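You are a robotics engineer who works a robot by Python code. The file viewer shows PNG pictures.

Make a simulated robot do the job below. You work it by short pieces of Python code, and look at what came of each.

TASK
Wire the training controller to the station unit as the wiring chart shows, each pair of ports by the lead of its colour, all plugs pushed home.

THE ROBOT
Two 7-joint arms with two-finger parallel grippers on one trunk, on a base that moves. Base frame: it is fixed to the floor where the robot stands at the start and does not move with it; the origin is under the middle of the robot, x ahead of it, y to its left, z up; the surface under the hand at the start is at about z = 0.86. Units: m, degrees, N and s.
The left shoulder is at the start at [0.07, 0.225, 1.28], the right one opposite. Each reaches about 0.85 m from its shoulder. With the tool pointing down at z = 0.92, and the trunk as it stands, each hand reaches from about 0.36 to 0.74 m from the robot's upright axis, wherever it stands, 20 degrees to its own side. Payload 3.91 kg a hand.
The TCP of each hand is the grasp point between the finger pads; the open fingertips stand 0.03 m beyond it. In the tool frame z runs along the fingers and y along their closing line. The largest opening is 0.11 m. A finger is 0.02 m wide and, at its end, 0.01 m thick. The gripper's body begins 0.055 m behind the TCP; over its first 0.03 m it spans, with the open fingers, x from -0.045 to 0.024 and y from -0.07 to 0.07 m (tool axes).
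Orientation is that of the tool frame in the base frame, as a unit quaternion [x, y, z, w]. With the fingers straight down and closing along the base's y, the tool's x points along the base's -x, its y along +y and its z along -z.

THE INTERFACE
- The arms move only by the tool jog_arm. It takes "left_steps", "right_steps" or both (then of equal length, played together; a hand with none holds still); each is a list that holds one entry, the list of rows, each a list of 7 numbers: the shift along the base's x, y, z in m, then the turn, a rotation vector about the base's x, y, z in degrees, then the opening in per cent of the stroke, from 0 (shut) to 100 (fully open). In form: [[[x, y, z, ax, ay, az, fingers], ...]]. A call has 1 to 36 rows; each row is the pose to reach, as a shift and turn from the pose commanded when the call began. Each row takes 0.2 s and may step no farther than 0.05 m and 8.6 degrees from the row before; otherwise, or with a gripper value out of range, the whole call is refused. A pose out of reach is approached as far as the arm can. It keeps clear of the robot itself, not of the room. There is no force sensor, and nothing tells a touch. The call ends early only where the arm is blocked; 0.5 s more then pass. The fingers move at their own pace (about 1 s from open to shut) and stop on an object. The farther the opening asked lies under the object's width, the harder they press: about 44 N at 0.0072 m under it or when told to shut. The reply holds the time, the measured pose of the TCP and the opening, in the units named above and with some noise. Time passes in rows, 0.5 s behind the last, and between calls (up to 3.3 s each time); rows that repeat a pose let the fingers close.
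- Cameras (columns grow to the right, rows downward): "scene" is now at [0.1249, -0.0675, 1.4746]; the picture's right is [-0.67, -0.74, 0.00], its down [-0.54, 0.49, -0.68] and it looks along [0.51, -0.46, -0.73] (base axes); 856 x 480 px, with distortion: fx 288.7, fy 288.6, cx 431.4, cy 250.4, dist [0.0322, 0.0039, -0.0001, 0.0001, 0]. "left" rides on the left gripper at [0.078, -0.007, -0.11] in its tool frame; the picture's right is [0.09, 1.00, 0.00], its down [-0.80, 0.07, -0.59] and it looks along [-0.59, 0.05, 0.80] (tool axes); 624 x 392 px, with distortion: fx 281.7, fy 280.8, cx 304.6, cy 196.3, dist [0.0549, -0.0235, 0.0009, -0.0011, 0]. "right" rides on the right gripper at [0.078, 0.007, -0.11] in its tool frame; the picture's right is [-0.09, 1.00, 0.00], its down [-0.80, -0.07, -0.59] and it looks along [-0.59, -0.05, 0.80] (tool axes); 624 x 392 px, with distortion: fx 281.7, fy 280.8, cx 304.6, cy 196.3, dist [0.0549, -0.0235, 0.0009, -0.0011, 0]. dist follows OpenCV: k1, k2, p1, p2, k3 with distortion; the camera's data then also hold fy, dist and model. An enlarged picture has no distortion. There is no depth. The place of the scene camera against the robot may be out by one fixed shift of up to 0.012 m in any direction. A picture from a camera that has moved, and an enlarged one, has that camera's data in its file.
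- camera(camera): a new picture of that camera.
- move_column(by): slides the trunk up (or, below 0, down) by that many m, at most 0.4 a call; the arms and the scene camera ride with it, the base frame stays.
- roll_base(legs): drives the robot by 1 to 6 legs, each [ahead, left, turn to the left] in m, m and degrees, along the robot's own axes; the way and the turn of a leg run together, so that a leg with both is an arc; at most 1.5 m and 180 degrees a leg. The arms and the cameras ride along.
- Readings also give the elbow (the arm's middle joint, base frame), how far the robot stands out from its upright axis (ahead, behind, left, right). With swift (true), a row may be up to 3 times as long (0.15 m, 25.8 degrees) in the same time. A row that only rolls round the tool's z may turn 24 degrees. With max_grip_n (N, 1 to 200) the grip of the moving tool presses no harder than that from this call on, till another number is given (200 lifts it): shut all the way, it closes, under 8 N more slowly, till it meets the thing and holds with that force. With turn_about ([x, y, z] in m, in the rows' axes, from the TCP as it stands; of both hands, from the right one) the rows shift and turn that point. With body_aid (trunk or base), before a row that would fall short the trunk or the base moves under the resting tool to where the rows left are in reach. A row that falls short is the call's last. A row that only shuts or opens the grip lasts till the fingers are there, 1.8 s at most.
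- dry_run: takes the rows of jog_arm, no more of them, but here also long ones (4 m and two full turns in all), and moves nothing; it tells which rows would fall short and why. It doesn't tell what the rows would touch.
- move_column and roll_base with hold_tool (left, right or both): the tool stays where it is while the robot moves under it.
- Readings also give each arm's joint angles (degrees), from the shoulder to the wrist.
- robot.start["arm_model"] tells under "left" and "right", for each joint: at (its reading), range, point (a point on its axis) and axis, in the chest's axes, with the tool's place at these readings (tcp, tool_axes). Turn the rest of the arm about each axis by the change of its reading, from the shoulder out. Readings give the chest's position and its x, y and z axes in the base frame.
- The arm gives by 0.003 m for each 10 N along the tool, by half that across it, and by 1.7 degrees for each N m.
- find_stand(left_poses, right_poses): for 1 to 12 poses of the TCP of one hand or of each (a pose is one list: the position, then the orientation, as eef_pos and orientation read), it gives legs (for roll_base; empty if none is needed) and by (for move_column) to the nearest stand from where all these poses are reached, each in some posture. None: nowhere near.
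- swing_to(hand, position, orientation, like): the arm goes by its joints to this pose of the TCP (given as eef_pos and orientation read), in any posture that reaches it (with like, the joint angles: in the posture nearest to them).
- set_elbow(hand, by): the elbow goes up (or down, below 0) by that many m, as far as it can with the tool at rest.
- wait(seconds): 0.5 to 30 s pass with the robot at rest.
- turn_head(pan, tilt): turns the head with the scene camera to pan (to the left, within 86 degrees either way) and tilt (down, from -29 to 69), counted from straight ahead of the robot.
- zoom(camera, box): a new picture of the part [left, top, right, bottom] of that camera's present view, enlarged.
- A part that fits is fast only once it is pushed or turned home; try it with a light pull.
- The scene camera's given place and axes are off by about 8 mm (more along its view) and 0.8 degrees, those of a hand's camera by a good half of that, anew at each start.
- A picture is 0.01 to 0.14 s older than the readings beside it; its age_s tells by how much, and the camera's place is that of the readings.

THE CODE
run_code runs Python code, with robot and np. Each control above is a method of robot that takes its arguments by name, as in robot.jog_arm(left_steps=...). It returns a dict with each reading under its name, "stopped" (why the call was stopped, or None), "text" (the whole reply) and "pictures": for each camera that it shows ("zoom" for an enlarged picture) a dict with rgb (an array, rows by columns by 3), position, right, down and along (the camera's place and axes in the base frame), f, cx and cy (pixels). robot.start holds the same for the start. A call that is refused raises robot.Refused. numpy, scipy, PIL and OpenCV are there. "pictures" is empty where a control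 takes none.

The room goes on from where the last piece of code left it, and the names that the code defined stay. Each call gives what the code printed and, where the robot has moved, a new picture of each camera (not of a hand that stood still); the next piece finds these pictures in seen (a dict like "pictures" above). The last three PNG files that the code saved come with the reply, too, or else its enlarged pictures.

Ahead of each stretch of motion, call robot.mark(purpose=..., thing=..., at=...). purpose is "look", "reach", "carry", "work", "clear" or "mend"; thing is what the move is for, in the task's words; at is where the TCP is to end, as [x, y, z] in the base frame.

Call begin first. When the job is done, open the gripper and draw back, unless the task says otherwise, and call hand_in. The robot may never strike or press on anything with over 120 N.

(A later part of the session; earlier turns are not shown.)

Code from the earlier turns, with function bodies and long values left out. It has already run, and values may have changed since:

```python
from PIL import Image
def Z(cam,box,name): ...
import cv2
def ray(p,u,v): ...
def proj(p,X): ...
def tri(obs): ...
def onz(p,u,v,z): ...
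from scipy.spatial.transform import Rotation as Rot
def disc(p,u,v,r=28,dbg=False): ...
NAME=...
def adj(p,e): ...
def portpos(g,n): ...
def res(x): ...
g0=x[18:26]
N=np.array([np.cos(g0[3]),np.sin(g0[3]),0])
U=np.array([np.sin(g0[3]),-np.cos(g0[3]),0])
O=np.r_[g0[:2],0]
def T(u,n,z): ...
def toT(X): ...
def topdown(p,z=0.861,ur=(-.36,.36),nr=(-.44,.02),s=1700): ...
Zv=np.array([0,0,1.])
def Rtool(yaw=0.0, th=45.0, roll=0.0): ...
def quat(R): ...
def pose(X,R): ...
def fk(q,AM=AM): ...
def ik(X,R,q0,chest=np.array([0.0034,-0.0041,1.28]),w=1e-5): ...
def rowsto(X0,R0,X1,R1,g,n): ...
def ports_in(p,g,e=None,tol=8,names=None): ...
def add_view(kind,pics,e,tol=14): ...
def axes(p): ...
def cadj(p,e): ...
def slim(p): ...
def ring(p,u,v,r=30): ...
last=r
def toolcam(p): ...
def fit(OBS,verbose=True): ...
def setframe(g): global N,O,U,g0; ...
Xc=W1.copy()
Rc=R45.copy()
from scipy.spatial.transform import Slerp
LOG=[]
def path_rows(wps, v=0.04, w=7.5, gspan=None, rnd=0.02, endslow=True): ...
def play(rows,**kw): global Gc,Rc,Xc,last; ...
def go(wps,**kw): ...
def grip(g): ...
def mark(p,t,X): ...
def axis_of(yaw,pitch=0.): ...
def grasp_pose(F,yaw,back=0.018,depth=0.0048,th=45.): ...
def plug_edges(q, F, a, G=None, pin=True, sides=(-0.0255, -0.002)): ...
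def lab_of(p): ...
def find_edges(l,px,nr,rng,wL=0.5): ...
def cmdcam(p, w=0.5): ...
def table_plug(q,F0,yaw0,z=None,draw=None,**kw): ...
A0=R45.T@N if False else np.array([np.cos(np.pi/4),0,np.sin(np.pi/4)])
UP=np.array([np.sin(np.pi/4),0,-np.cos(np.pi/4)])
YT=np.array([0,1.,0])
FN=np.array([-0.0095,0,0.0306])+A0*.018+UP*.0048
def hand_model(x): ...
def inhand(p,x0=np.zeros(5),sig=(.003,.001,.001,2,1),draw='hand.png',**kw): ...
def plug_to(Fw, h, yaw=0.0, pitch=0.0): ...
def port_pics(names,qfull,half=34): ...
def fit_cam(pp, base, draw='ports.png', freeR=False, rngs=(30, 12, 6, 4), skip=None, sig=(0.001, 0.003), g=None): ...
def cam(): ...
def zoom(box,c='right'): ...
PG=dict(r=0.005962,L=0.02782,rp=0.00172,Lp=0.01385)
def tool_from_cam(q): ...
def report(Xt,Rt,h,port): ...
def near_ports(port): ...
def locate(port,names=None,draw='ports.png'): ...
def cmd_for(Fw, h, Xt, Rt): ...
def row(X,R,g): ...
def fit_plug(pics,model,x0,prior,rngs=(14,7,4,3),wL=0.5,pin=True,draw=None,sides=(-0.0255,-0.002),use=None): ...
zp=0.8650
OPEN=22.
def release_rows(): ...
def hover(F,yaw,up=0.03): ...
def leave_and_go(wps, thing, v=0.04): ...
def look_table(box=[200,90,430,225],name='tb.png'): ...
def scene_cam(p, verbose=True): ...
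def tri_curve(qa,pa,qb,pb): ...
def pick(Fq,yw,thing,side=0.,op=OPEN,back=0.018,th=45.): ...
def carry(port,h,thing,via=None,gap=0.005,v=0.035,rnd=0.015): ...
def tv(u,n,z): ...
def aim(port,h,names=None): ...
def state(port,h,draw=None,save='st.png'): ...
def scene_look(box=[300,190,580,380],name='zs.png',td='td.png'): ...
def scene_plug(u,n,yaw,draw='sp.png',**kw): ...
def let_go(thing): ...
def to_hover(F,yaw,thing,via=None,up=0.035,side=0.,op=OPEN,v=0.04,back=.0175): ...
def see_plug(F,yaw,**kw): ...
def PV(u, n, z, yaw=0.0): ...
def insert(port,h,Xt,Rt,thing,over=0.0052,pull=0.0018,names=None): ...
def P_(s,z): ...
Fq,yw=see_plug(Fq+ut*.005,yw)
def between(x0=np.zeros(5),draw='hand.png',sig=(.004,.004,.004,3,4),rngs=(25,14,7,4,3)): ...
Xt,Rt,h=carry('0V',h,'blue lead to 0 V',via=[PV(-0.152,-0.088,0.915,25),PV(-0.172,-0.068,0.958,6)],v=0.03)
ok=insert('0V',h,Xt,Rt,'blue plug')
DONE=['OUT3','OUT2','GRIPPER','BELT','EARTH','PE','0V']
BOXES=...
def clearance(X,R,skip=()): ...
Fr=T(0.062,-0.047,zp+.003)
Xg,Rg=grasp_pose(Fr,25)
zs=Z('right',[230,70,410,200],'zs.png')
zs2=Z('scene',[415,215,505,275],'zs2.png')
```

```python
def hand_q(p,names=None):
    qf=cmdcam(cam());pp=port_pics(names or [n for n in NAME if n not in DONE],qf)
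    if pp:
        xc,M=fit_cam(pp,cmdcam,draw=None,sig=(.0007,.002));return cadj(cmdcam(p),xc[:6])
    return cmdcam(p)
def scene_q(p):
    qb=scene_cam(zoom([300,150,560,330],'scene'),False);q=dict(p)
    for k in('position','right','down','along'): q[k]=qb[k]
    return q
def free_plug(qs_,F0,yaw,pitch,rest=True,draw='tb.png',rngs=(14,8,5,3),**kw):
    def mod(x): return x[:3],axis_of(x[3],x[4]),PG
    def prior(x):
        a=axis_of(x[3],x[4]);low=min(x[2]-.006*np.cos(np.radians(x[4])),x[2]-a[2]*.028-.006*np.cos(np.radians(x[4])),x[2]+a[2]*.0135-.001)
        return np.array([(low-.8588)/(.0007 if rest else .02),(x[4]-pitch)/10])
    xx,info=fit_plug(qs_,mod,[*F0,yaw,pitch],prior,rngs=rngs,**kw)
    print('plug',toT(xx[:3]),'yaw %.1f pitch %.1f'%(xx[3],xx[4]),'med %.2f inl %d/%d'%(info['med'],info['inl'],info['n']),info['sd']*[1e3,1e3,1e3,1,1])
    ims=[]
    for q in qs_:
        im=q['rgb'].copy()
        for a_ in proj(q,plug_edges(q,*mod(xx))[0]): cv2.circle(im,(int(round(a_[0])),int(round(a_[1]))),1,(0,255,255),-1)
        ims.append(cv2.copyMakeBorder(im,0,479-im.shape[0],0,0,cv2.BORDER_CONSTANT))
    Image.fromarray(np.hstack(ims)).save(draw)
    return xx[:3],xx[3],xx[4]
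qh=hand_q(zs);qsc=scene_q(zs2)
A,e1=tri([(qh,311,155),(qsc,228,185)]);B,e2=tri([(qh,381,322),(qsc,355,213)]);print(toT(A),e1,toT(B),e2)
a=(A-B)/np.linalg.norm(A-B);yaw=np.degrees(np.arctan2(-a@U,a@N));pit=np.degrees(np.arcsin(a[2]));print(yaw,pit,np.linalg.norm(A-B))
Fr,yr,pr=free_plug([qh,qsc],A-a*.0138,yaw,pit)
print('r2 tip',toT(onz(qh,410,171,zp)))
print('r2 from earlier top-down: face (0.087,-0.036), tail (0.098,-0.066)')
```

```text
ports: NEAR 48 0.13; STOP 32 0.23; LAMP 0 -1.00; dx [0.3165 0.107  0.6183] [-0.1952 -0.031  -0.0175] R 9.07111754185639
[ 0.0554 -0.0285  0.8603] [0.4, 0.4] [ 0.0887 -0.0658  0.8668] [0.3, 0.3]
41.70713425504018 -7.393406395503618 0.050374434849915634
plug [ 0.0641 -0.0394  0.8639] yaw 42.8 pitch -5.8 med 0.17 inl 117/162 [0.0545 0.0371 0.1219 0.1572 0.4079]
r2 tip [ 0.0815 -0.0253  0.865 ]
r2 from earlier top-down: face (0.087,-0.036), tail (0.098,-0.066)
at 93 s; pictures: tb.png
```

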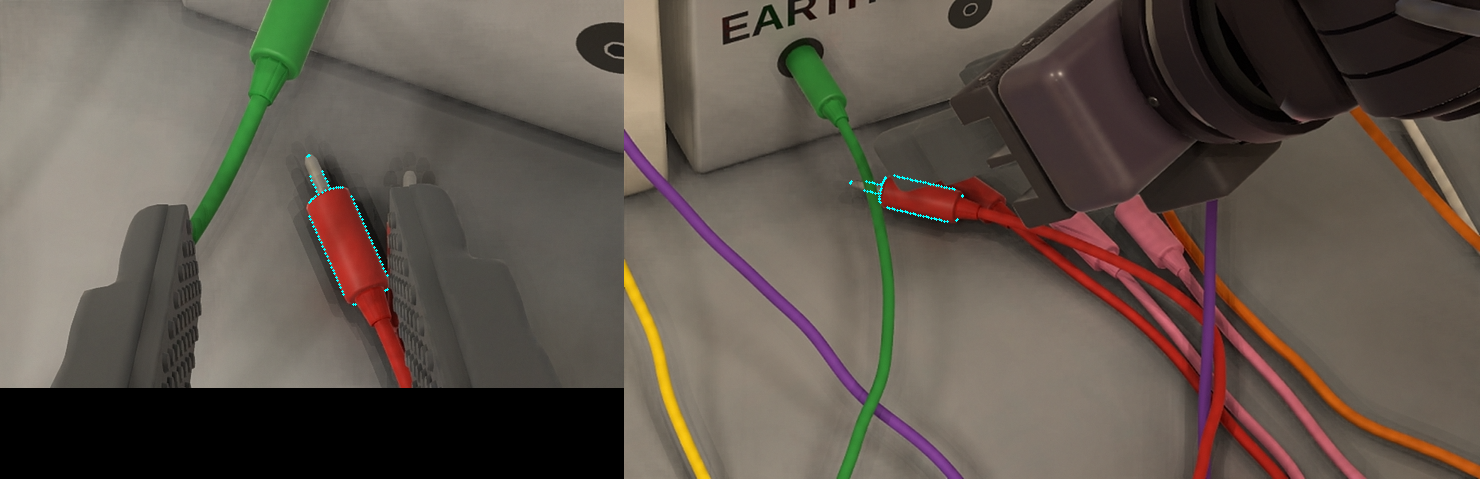

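```python
Ft=np.r_[Fr[:2],.8646];a=axis_of(yr);rt=np.cross(a,Zv)
def RP(along,right,z,yaw,g):
    X,R=grasp_pose(Ft+a*along+rt*right+Zv*z,yaw,back=0);return X,R,g
for p_ in(RP(0,0,0,36,0),RP(0,0,.04,36,0),RP(-.0175,0,0,41,0)): clearance(*p_[:2])
mark('reach','red lead, first plug',RP(-.0175,0,0,41,0)[0])
rows=path_rows([RP(.001,.0,.025,36,15),RP(.001,.0,.001,36,15)],v=0.016,rnd=0.004)
for r_ in rows: r_[6]=15.
rows+=[row(*RP(.001,0,.001,36,15)),row(*RP(.0,.003,.001,36,30)),row(*RP(-.002,.006,.001,36,32)),row(*RP(-.003,.007,.001,36,32)),row(*RP(-.003,.007,.001,36,32))]
play(rows)
zs=Z('right',[230,80,400,196],'zs.png')
```

```text
body: panel 28, table 37, BELT 22 | cam: panel 23, table 127, BELT 69 | fingers: panel 12, table -0, EARTH 12
body: panel 28, table 77, BELT 22 | cam: panel 23, table 167, BELT 89 | fingers: panel 12, table 40, EARTH 0
body: panel 34, table 37, BELT 15 | cam: panel 33, table 127, BELT 60 | fingers: panel 24, table -0, EARTH 25
t 96.2 rows 12 TCP(u,n,z) [ 0.0809 -0.0492  0.8988] off mm [ 0.9 -0.3  9.6] deg 1.68 w 0.0352 q [18.1, 80.7, -47.0, 79.2, -17.1, 14.6, -109.0]
at 96 s; pictures: scene, right, zs.png
```

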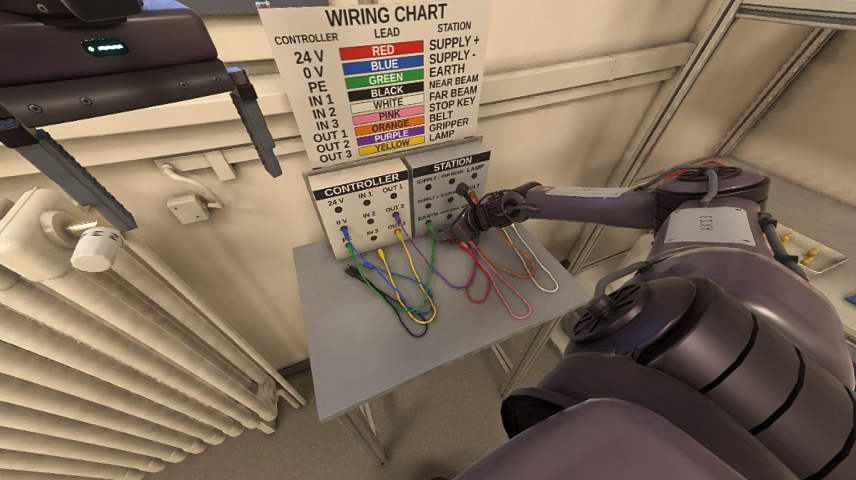

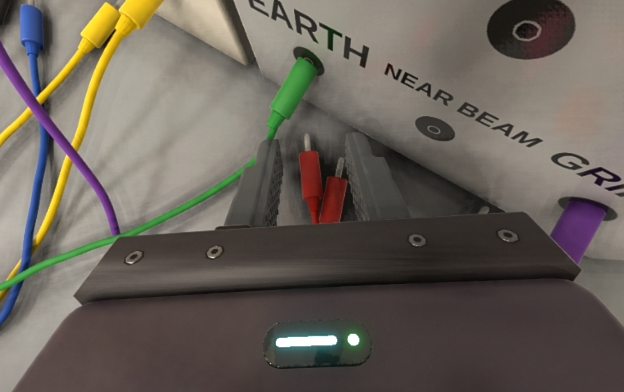

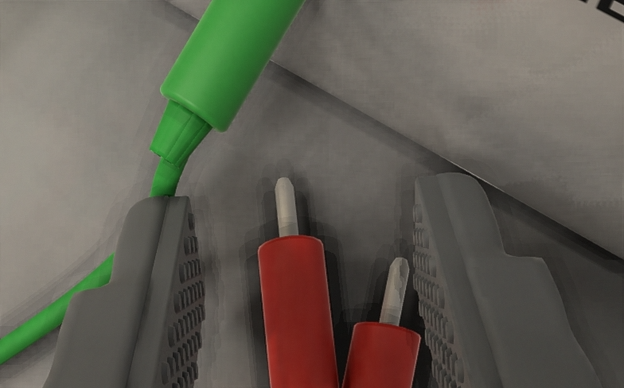

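```python
Xm,Rm=LOG[-1][2:]
rv=np.degrees(Rot.from_matrix(Rm@Rc.T).as_rotvec());print('rot in tool axes',Rc.T@rv,'world u,n,z',rv@U,rv@N,rv[2])
zs=Z('scene',[415,205,495,265],'zs.png')
zs2=Z('left',[0,0,150,110],'zs2.png')
zs3=Z('right',[150,30,480,235],'zs3.png')
for s in(-1,1): print(toT(Xm+Rm@[-.0095,s*.022,.0306]),toT(Xm+Rm@[.0095,s*.022,.0306]))
```

```text
rot in tool axes [0.6854 1.5266 0.1332] world u,n,z 0.8948136401064254 1.3656416235961808 0.39048464451544074
[ 0.0537 -0.0498  0.8711] [ 0.046  -0.0392  0.8849]
[ 0.0891 -0.0237  0.8706] [ 0.0815 -0.0131  0.8844]
at 96 s; pictures: zs.png, zs2.png, zs3.png
```

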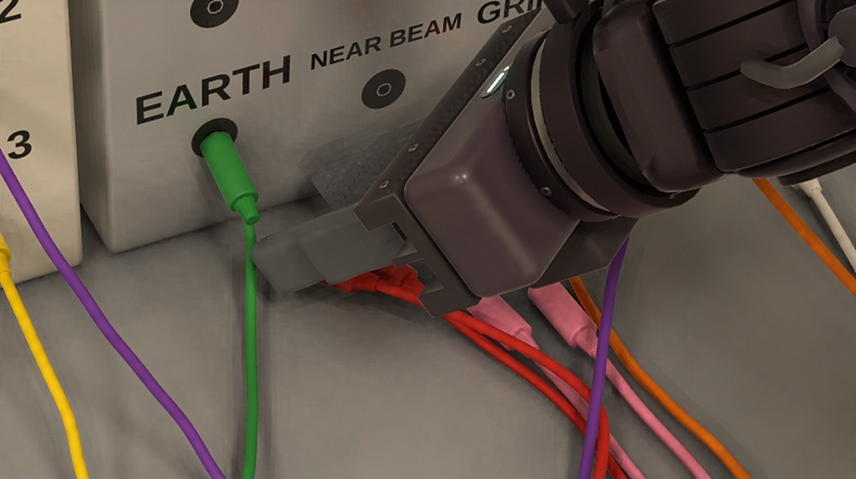

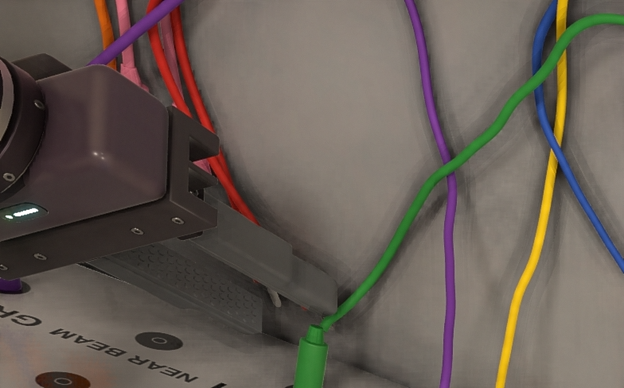

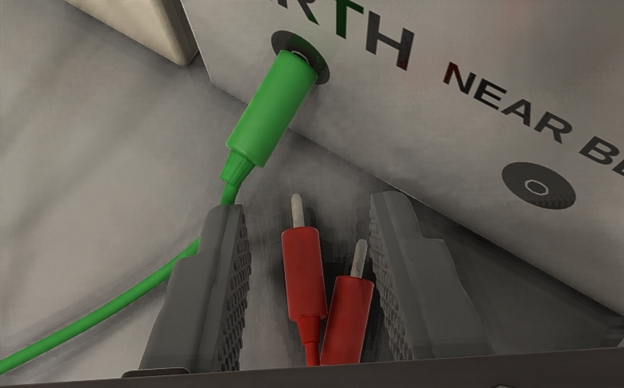

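```python
mark('mend','green cable caught under the finger',Xc+Zv*.035-axis_of(36)*.025)
ah=axis_of(36)
play([row(Xc+Zv*z-ah*b,Rc,g) for z,b,g in((.006,0,32),(.011,.001,32),(.017,.005,30),(.025,.012,26),(.033,.02,22),(.038,.025,22))])
def seated(port,qs_=None,draw='seat.png',rngs=(14,8,5,3),use=('side','front','rear')):
    Pt=portpos(g0,port)
    if qs_ is None:
        qf=cmdcam(cam());c=proj(qf,Pt-N*.016)[0]
        b=[int(np.clip(c[0]-75,0,474)),int(np.clip(c[1]-47,0,298))];qs_=[hand_q(zoom(b+[b[0]+150,b[1]+94]))]
    def mod(x): return Pt+N*x[0]+U*x[1]+Zv*x[2],axis_of(x[3],x[4]),PG
    xx,info=fit_plug(qs_,mod,np.zeros(5),lambda x:x/np.array([.003,.0002,.0002,3,3]),rngs=rngs,pin=False,use=list(use))
    print(port,'gap %.2f right %.2f up %.2f yaw %.1f pitch %.1f'%(-xx[0]*1e3,xx[1]*1e3,xx[2]*1e3,xx[3],xx[4]),'med %.2f inl %d/%d'%(info['med'],info['inl'],info['n']),'sd gap %.2f'%(info['sd'][0]*1e3))
    ims=[]
    for q in qs_:
        im=q['rgb'].copy()
        for a_ in proj(q,plug_edges(q,*mod(xx),pin=False)[0]): cv2.circle(im,(int(round(a_[0])),int(round(a_[1]))),0,(0,255,255),-1)
        ims.append(cv2.copyMakeBorder(im,0,479-im.shape[0],0,0,cv2.BORDER_CONSTANT))
    if draw: Image.fromarray(np.hstack(ims)).save(draw)
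    return xx
seated('EARTH')
zs=Z('right',[200,20,430,210],'zs.png')
```

```text
t 97.9 rows 6 TCP(u,n,z) [ 0.0939 -0.07    0.927 ] off mm [-0.8 -0.9 -0.2] deg 0.12 w 0.0245 q [14.8, 90.5, -48.3, 87.6, -12.7, 14.5, -102.4]  
ports: OUT1 0 -1.00; NEAR 48 0.21; STOP 44 0.26; dx [0.7443 0.3253 0.4997] [-0.1499 -0.0419  0.0184] R 9.07210211121185
EARTH gap 0.64 right -0.04 up -0.09 yaw -1.6 pitch 3.9 med 0.25 inl 66/66 sd gap 0.11
at 98 s; pictures: scene, right, seat.png, zs.png
```

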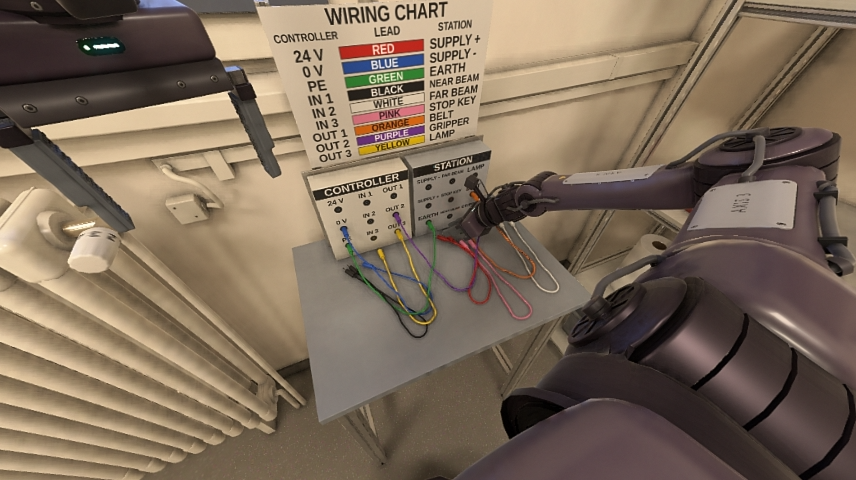

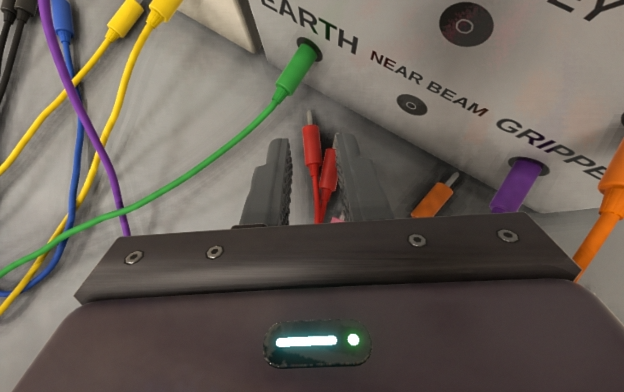

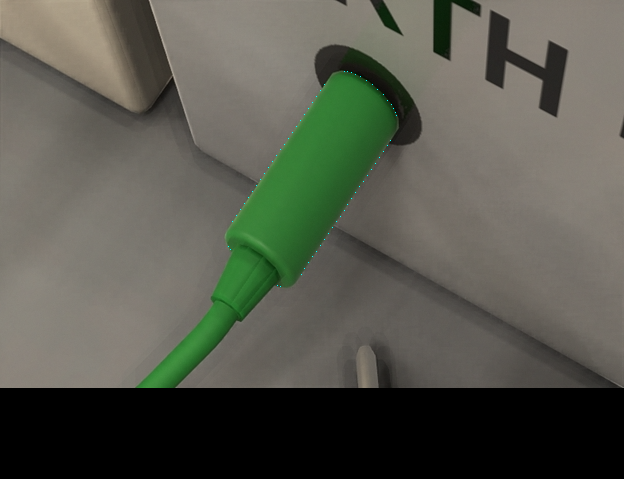

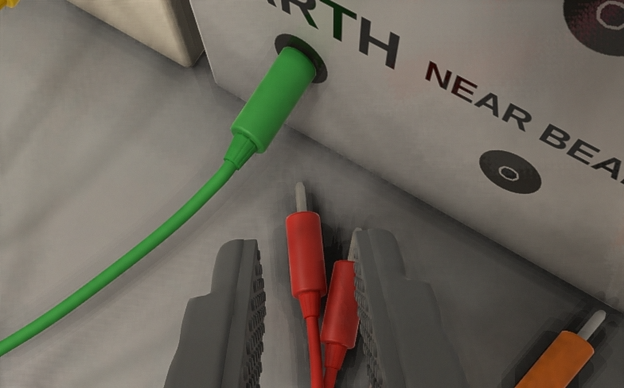

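```python
h0=np.array([-.0005,0,0,0,0]);Pt=portpos(g0,'EARTH');B_=-U*.0014
Xg,Rg=plug_to(Pt-N*.0006,h0,yaw=-1.0,pitch=3.5);Xg=Xg+B_
mark('mend','green plug in EARTH',Xg)
rows=path_rows([(T(0.06,-0.072,0.955),Rtool(8),OPEN),(Xg-N*.012+Zv*.018,Rg,OPEN),(Xg,Rg,OPEN)],v=0.03,rnd=0.008)
play(rows+[row(Xg,Rg,OPEN)])
hb=between(h0)
Xt,Rt=locate('EARTH',draw=None);report(Xt,Rt,hb,'EARTH')
```

```text
t 100.3 rows 10 TCP(u,n,z) [ 0.0435 -0.035   0.9229] off mm [-1.5 -0.7 -1.3] deg 0.19 w 0.0245 q [19.5, 77.7, -44.9, 96.3, -16.7, -32.1, -80.4]  
between: fwd 1.10 right 1.26 up -0.75 mm pitch -7.34 yaw 0.76 med 0.24 inl 74/81
ports: OUT3 36 0.27; OUT2 36 0.27; EARTH 37 0.20; SUP+ 48 0.24; NEAR 48 0.17; STOP 46 0.26; dx [0.2838 0.6211 0.8922] [-0.1546 -0.0248  0.019 ] R 9.078264427140315
tip-port (u,n,z) [ 0.05 13.49 -3.48] face-port [-0.01 -0.33 -2.49] yaw -0.27 pitch -4.09
at 100 s; pictures: scene, right, hand.png
```

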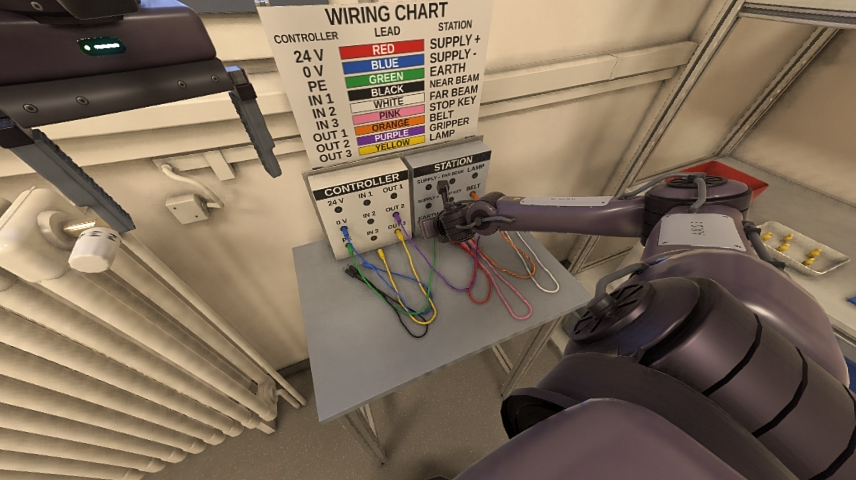

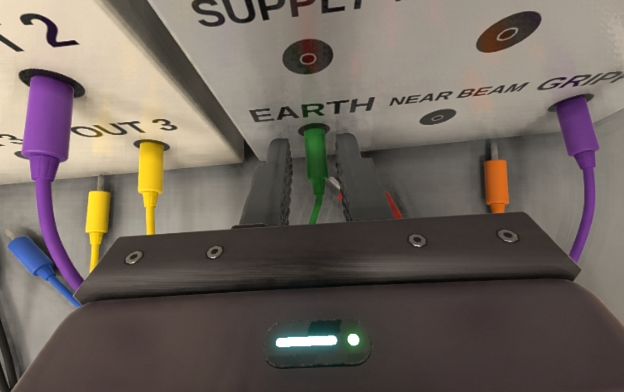

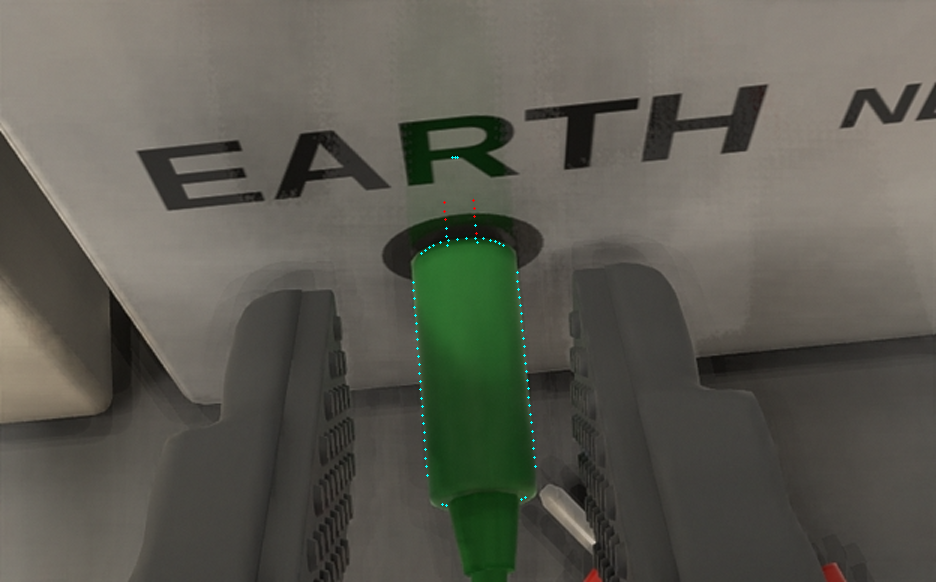

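```python
xs=seated('EARTH')
Fw=Pt+N*xs[0]+U*xs[1]+Zv*xs[2];aw=axis_of(xs[3],xs[4])
def h_from_world(Fw,aw,Xt,Rt):
    d=Rt.T@(Fw-Xt)-FN;a=Rt.T@aw
    return np.array([d@A0,d@YT,d@UP,np.degrees(np.arctan2(a@UP,a@A0)),np.degrees(np.arctan(-a@YT))])
print(h_from_world(Fw,aw,Xt,Rt)*[1e3,1e3,1e3,1,1])
zs=Z('scene',[405,200,465,245],'zs.png')
```

```text
ports: IN3 16 0.20; SUP+ 48 0.25; NEAR 48 0.07; STOP 46 0.22; dx [0.3193 0.6291 0.8792] [-0.1527 -0.0416  0.0143] R 9.07605137914019
EARTH gap 0.88 right 0.00 up -0.08 yaw -0.3 pitch 2.9 med 0.26 inl 63/66 sd gap 0.10
[ 0.6872  1.2781  1.6916 -0.3383  0.7122]
at 100 s; pictures: seat.png, zs.png
```

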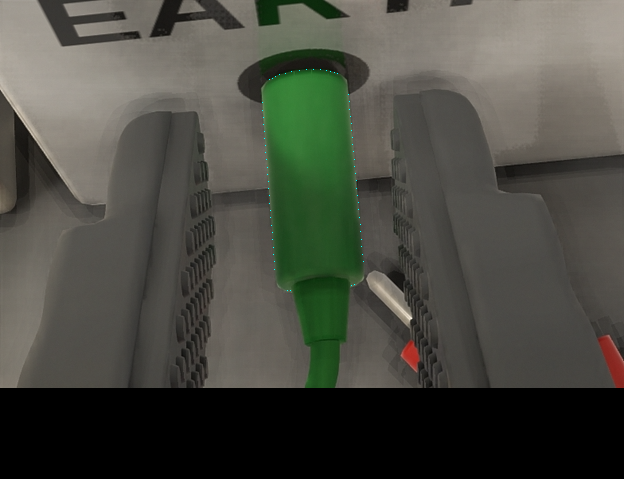

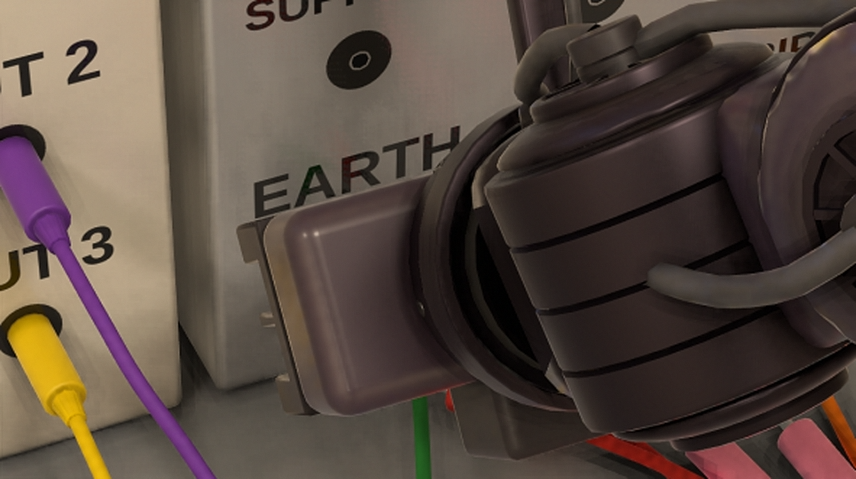

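```python
hb=h_from_world(Fw,aw,Xt,Rt);h=hb.copy();h[1]=0;h[4]=0
Xs,Rs=cmd_for(Pt,h,Xt,Rt);free=(toT(Xt)-toT(Xc))[1]*1000
mark('mend','green plug in EARTH',Xs)
X1=Xc+Rc[:,1]*hb[1]
play([row(X1,Rc,OPEN),row(X1,Rc,0)])
Rm_=Slerp([0,1],Rot.from_matrix([Rc,Rs]))(.5).as_matrix()
play([row((Xc+Xs)/2,Rm_,0),row(Xs,Rs,0),row(Xs+N*.003-Zv*.0007,Rs,0),row(Xs+N*.0055-Zv*.0012,Rs,0),row(Xs+N*.0055-Zv*.0012,Rs,0)])
gap,d=state('EARTH',h,save='st1.png');print('PUSH',gap,free-d[1])
if gap>-.5:
    mark('work','green plug, light pull',Xs-N*.0018)
    play([row(Xs+N*.001,Rs,0),row(Xs-N*.0018+Zv*.0003,Rs,0)]);gap,d=state('EARTH',h,save=None);print('PULL',gap,d[1]-free)
```

```text
t 101.6 rows 2 TCP(u,n,z) [ 0.0451 -0.0361  0.922 ] off mm [-1.1 -1.6 -2.2] deg 0.37 w 0.0108 q [19.4, 78.0, -44.9, 96.2, -16.8, -31.6, -80.3]  
t 102.9 rows 5 TCP(u,n,z) [ 0.0464 -0.0334  0.9262] off mm [-0.5 -6.4  1.3] deg 0.67 w 0.0108 q [21.8, 76.8, -43.6, 94.0, -23.8, -29.4, -79.9]  
ports: OUT3 33 0.24; OUT2 35 0.30; EARTH 32 0.25; SUP+ 48 0.17; NEAR 48 0.11; STOP 44 0.20; dx [ 0.7543  2.0484 -0.2363] [-0.4092 -0.0077 -0.1039] R 9.076331054301107
in hand: fwd 0.46 right -0.24 up 1.66 mm pitch -0.34 yaw 0.01 med 0.10 inl 66/81 sd [0.0494 0.0243 0.0941 0.2931 0.4866]
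tip-port (u,n,z) [ 0.06 13.85 -0.03] face-port [0.13 0.01 0.07] yaw 0.30 pitch -0.41
true-cmd [ 0.6062 -6.3655 -0.1486]
PUSH 0.005487798227614725 5.113960443925015
t 103.5 rows 2 TCP(u,n,z) [ 0.0464 -0.0335  0.9261] off mm [-0.5  0.8 -0.3] deg 0.31 w 0.0108 q [21.1, 77.9, -43.7, 95.2, -22.8, -29.5, -79.3]  
ports: OUT3 30 0.24; OUT2 35 0.25; EARTH 31 0.25; SUP+ 48 0.22; NEAR 48 0.09; STOP 45 0.24; dx [ 0.7015 -1.0249  0.7381] [-0.2182 -0.0682 -0.0982] R 9.080384045628469
in hand: fwd 0.46 right -0.23 up 1.67 mm pitch -0.36 yaw 0.06 med 0.11 inl 66/81 sd [0.0498 0.0243 0.0942 0.2934 0.4889]
tip-port (u,n,z) [ 0.05 13.86  0.  ] face-port [0.12 0.01 0.05] yaw 0.30 pitch -0.18
true-cmd [ 0.6045  0.8454 -1.8277]
PULL 0.010955051097810307 2.0969131250906936
at 104 s; pictures: scene, right, st1.png
```

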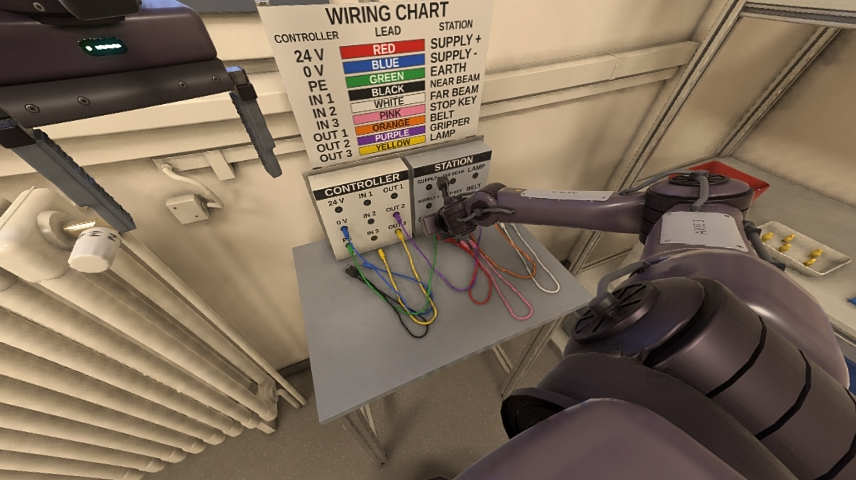

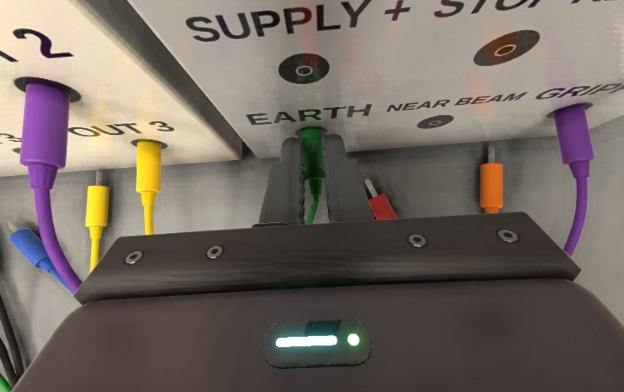

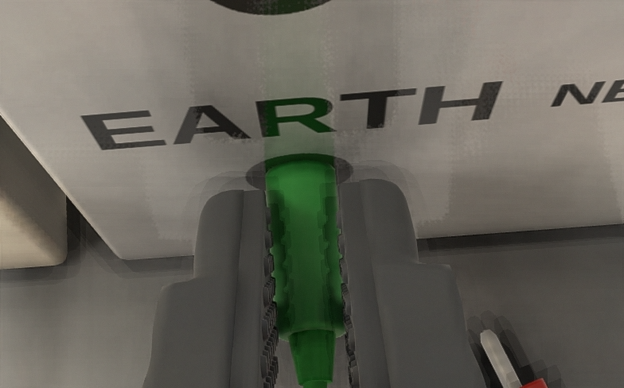

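```python
def hand_boxes(g):
    w=g*0.0011/2;B={'body':([-.045,-.07,-.125],[.024,.07,-.055]),'cam':([.05,-.018,-.145],[.105,.032,-.088])}
    for s,nm in((-1,'L'),(1,'R')):
        for k,(z0,z1,t,xw) in enumerate(((.005,.0308,.0108,.0098),(-.055,.006,.018,.012))):
            ys=sorted((s*w,s*(w+t)));B[nm+str(k)]=([-xw,ys[0],z0],[xw,ys[1],z1])
    return B
def clear_rows(poses,skip=(),stub=.02):
    best={}
    S_=np.r_[np.linspace(.003,.026,5),.032,np.linspace(.037,.037+stub,5)];rad=np.r_[[.006]*5,.004,[.002]*5]
    for i,(X,R,g) in enumerate(poses):
        for b,(lo_,hi_) in hand_boxes(max(g,9.5)).items():
            cs=np.array([[a,b_,c] for a in(lo_[0],hi_[0]) for b_ in(lo_[1],hi_[1]) for c in(lo_[2],hi_[2])])@R.T+X
            c=[('panel',-((cs-O)@N).max())]
            for n in DONE:
                if n in skip: continue
                P_=(portpos(g0,n)-np.outer(S_,N)-X)@R;d=np.linalg.norm(np.maximum(np.maximum(lo_-P_,P_-hi_),0),axis=1)-rad
                c+=[(n,d[:7].min()),(n+'-stub',d[7:].min())]
            for k,d in c:
                if k not in best or d<best[k][0]: best[k]=(d,b,i)
    print('clear:',', '.join('%s %.0f (%s,row %d)'%(k,v[0]*1e3,v[1],v[2]) for k,v in sorted(best.items(),key=lambda kv:kv[1][0])[:5]))
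    return best
def poses_of(rows): return [(Xc+np.array(r_[:3]),Rot.from_rotvec(np.radians(r_[3:6])).as_matrix()@Rc,r_[6]) for r_ in rows]
let_go('green plug in EARTH')
mark('reach','red lead, first plug',RP(-.0175,0,0,41,0)[0])
rows=path_rows([(Xc-N*.022+Zv*.022,Rc,OPEN),(T(0.075,-0.08,0.945),Rtool(22),OPEN),RP(-.03,0,.03,36,OPEN)],v=0.035,rnd=0.01)
clear_rows(poses_of(rows))
play(rows)
zs=Z('right',[240,70,400,190],'zs.png')
for p_ in (RP(-.015,0,.016,36,15),RP(0,0,.0145,36,15),RP(0,0,.001,36,15),RP(-.003,.007,.001,36,32)): clear_rows([p_])
```

```text
t 104.6 rows 1 TCP(u,n,z) [ 0.0495 -0.033   0.9268] off mm [2.6 0.2 0.4] deg 0.26 w 0.0248 q [21.0, 78.0, -43.7, 95.3, -22.2, -29.6, -79.5]  
clear: EARTH 7 (R0,row 0), EARTH-stub 10 (L0,row 7), BELT-stub 11 (body,row 8), panel 14 (R0,row 0), BELT 23 (body,row 8)
t 106.8 rows 9 TCP(u,n,z) [ 0.0932 -0.0737  0.9183] off mm [ 0.  -0.3  0.1] deg 0.45 w 0.0248 q [12.8, 90.1, -47.7, 87.5, -11.3, 14.4, -102.4]  
clear: EARTH-stub 8 (L0,row 0), BELT-stub 12 (body,row 0), EARTH 17 (L0,row 0), GRIPPER-stub 21 (body,row 0), BELT 24 (body,row 0)
clear: EARTH-stub -0 (L1,row 0), EARTH 7 (L0,row 0), BELT-stub 14 (body,row 0), GRIPPER-stub 16 (body,row 0), panel 17 (R0,row 0)
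clear: EARTH-stub 3 (L1,row 0), GRIPPER-stub 14 (body,row 0), BELT-stub 14 (body,row 0), EARTH 15 (L1,row 0), panel 17 (R0,row 0)
clear: EARTH-stub 5 (L1,row 0), GRIPPER-stub 7 (body,row 0), BELT-stub 7 (body,row 0), panel 9 (R0,row 0), EARTH 17 (L1,row 0)
at 107 s; pictures: scene, right, zs.png
```

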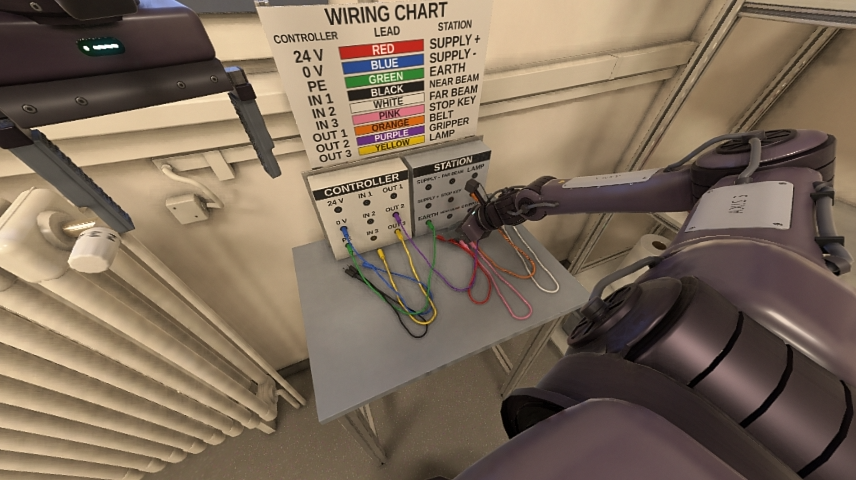

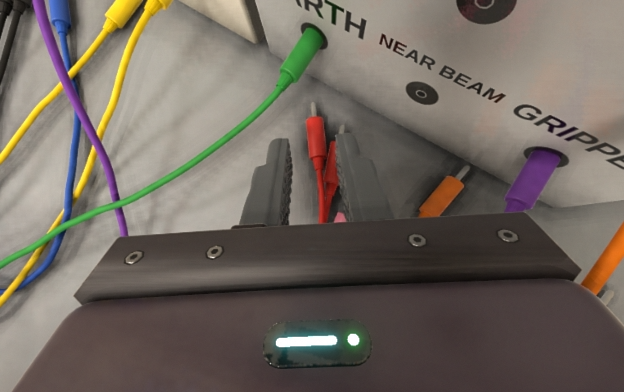

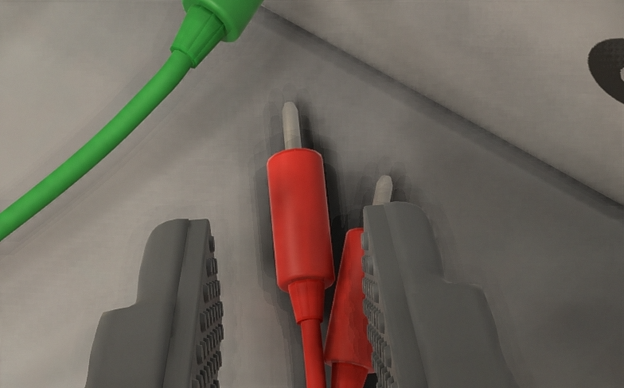

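```python
qh=hand_q(zs)
A=onz(qh,290,101,.862);B=onz(qh,310,320,.867);a=(A-B)/np.linalg.norm(A-B);yaw=np.degrees(np.arctan2(-a@U,a@N));print(toT(A),yaw,np.linalg.norm(A-B))
Fr,yr,pr=free_plug([qh],A-a*.0138,yaw,-5)
Ft=np.r_[Fr[:2],.8646];a=axis_of(yr);rt=np.cross(a,Zv)
loc=lambda X:np.array([(X-Ft)@a,(X-Ft)@rt,X[2]-.8586])*1000
print('r2 tip',loc(onz(qh,385,175,zp)),'front-left',loc(onz(qh,347,231,zp)),'rear-left',loc(onz(qh,325,358,zp)),'relief',loc(onz(qh,347,380,zp)))
for uv in((185,62),(130,115),(70,170),(10,218)): print('green',[loc(onz(qh,*uv,z_)).round(0) for z_ in(.885,.90)])
```

```text
ports: NEAR 48 0.06; FAR 0 -1.00; dx [0.8013 0.4949 0.0055] [-0.0747  0.0315  0.0297] R 9.060537363163371
[ 0.0552 -0.0167  0.862 ] 37.1824571623691 0.050553613233878254
plug [ 0.0639 -0.0286  0.8644] yaw 37.5 pitch -3.4 med 0.06 inl 81/81 [0.1588 0.0562 0.36   0.1133 0.4732]
r2 tip [-5.6194 18.6848  6.4   ] front-left [-16.9177   9.563    6.4   ] rear-left [-43.3594   2.4125   6.4   ] relief [-48.3573   6.4337   6.4   ]
green [array([ 14., -19.,  26.]), array([  5., -18.,  41.])]
green [array([  4., -31.,  26.]), array([ -4., -28.,  41.])]
green [array([ -6., -43.,  26.]), array([-13., -39.,  41.])]
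green [array([-14., -55.,  26.]), array([-20., -50.,  41.])]
at 107 s; pictures: tb.png
```

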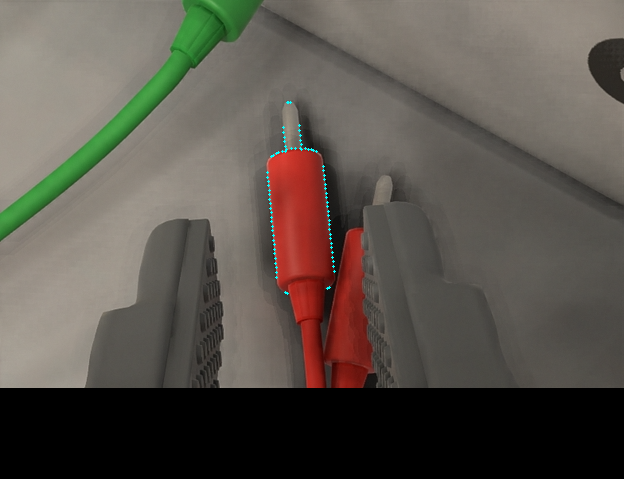

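```python
mark('reach','red lead, first plug',RP(-.0175,0,0,yr,0)[0])
seq=[(-.026,-.001,.027,15),(-.024,-.001,.025,15),(-.022,-.001,.023,15),(-.014,-.001,.015,15),(-.006,-.001,.007,15),(.0005,-.001,.0008,15),(.0005,-.001,.0008,15),(-.002,.002,.0008,26),(-.005,.0045,.0008,26),(-.007,.0055,.0008,26),(-.007,.0055,.0008,26)]
rows=[row(*RP(al,ri,z,yr-1,g)) for al,ri,z,g in seq]
b=clear_rows(poses_of(rows))
assert min(v[0] for k,v in b.items() if 'stub' not in k)>.002
play(rows)
zs=Z('right',[230,80,400,196],'zs.png')
```

```text
clear: EARTH-stub -1 (L1,row 7), GRIPPER-stub 2 (body,row 9), BELT-stub 2 (body,row 9), panel 3 (R0,row 7), EARTH 8 (L1,row 5)
t 109.7 rows 11 TCP(u,n,z) [ 0.0808 -0.0431  0.8908] off mm [-0.6 -0.3  1.8] deg 0.31 w 0.0287 q [18.7, 78.7, -45.6, 77.2, -20.5, 13.7, -111.8]
at 110 s; pictures: scene, right, zs.png
```

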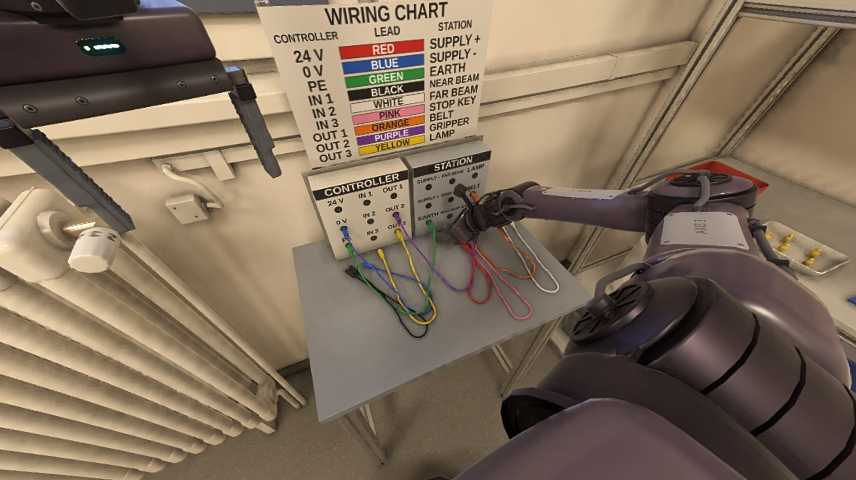

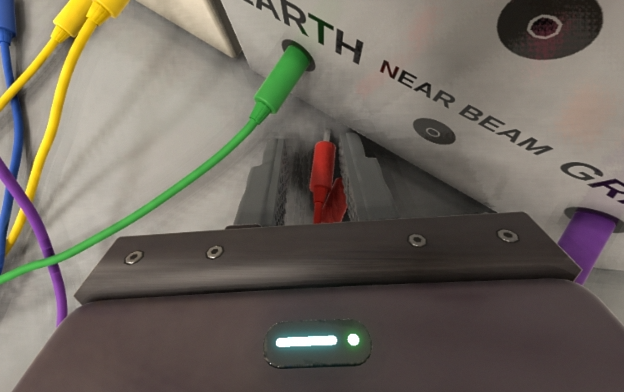

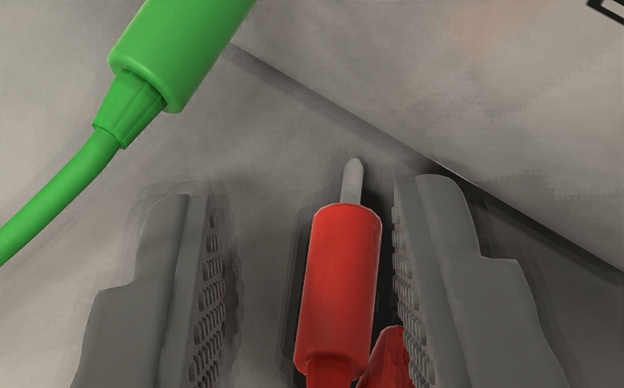

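```python
hb=between([-.0135,.005,-.001,-3,-12],sig=(.006,.006,.003,3,8))
play([row(Xc,Rc,14)])
ah=axis_of(yr-1)
hb=between([-.0125,.001,-.001,-3,-5],sig=(.006,.006,.003,3,8))
```

```text
between: fwd -13.29 right 6.24 up 3.03 mm pitch -4.78 yaw -10.37 med 0.23 inl 56/81
t 113.5 rows 1 TCP(u,n,z) [ 0.0806 -0.0434  0.8906] off mm [-0.8 -0.6  1.6] deg 0.11 w 0.0157 q [18.7, 78.7, -45.6, 77.3, -20.5, 13.7, -111.7]  
between: fwd -10.51 right 0.23 up -0.98 mm pitch -15.71 yaw -2.82 med 0.06 inl 76/81
at 114 s; pictures: scene, right, hand.png
```

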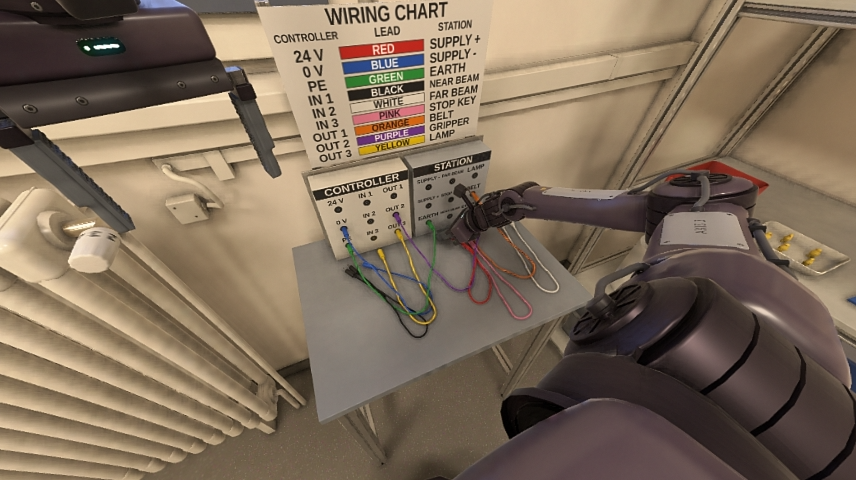

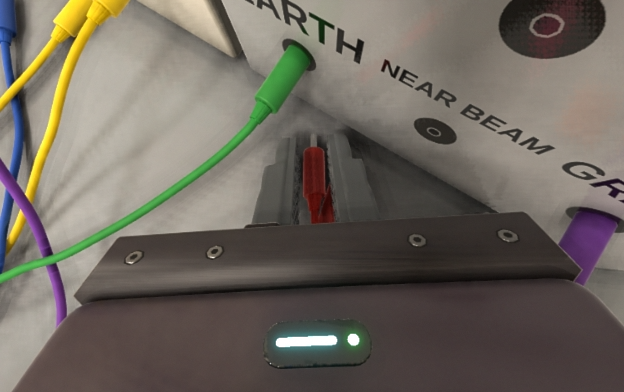

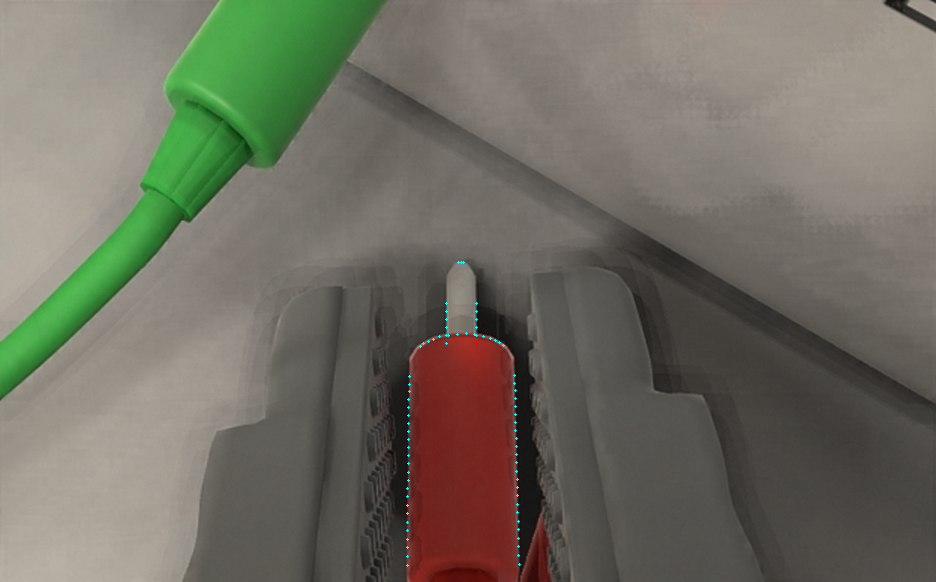

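```python
play([row(Xc-ah*b+Zv*z,Rc,14) for b,z in((.003,.003),(.007,.0042))])
hb=between([-.0035,0,-.0035,-15,-3],sig=(.006,.003,.003,5,4))
def corner_rel(hb):
    Ft_,at_,_=hand_model(hb);up=UP-(UP@at_)*at_;up/=np.linalg.norm(up)
    for nm,c in(('low corner',[-.0096,0,.0307]),('front corner',[.0096,0,.0307])): d=np.array(c)-Ft_;print(nm,'along %.1f up %.1f'%(d@at_*1e3,d@up*1e3))
corner_rel(hb)
```

```text
t 114.7 rows 2 TCP(u,n,z) [ 0.0853 -0.0495  0.8935] off mm [-0.2 -1.   0.3] deg 0.11 w 0.0157 q [17.2, 80.7, -45.6, 78.9, -19.0, 14.2, -110.3]  
between: fwd -6.18 right -0.03 up -4.61 mm pitch -5.68 yaw -3.04 med 0.16 inl 81/81
low corner along -11.7 up -1.5
front corner along 0.4 up 13.4
at 115 s; pictures: scene, right, hand.png
```

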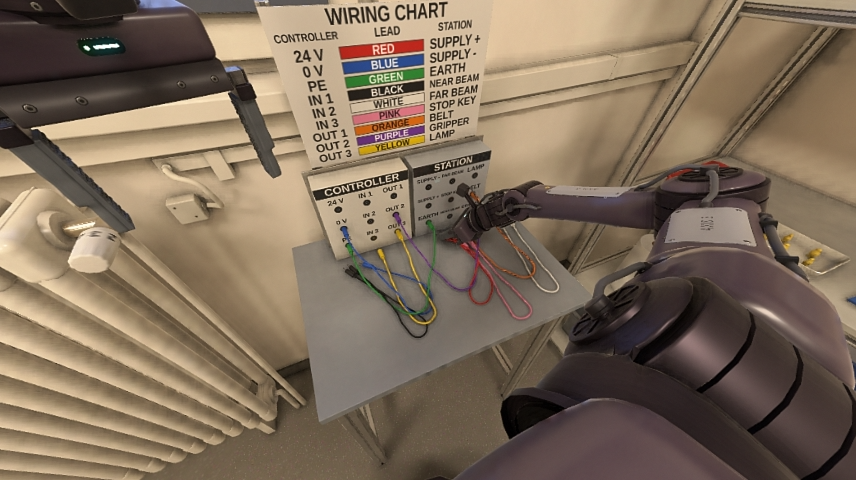

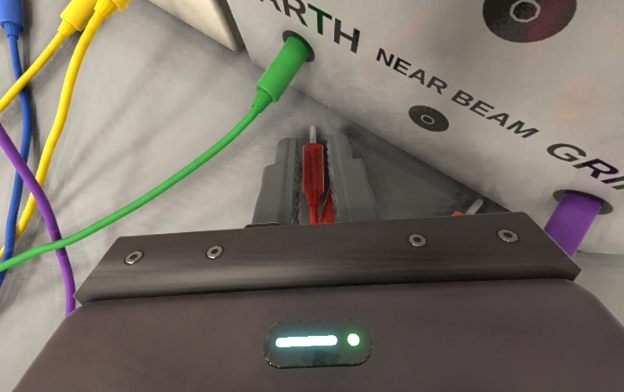

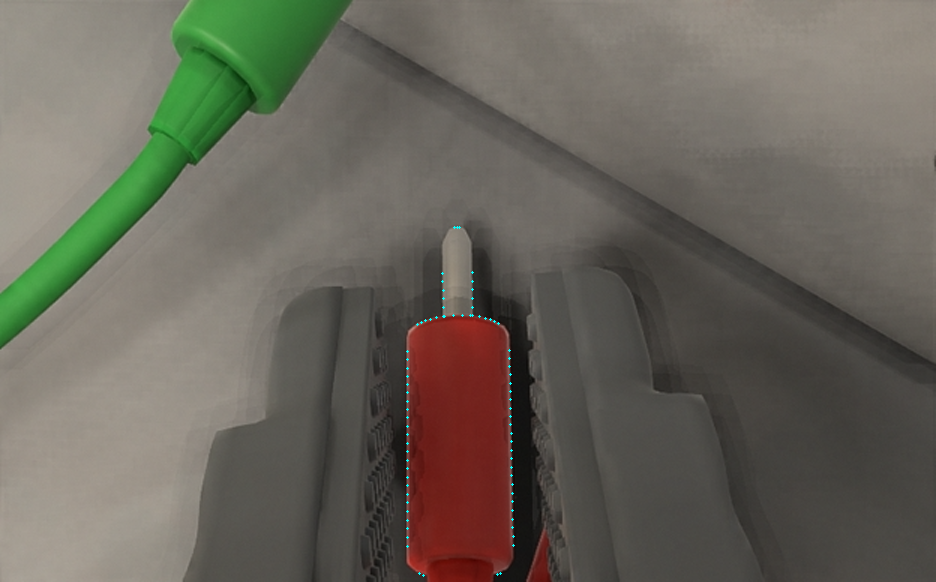

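```python
play([row(Xc-ah*b+Zv*z,Rc,14) for b,z in((.003,-.002),(.0065,-.004))])
hb=between([-.001,0,-.001,-4,-3],sig=(.006,.003,.003,5,4));corner_rel(hb)
```

```text
t 115.6 rows 2 TCP(u,n,z) [ 0.0892 -0.0547  0.8909] off mm [-0.2 -1.   1.7] deg 0.09 w 0.0156 q [15.9, 81.4, -45.9, 79.3, -17.3, 14.7, -109.7]  
between: fwd -0.68 right 0.85 up -1.68 mm pitch -5.00 yaw -2.50 med 0.17 inl 81/81
low corner along -17.0 up -4.8
front corner along -4.7 up 9.9
at 116 s; pictures: scene, right, hand.png
```

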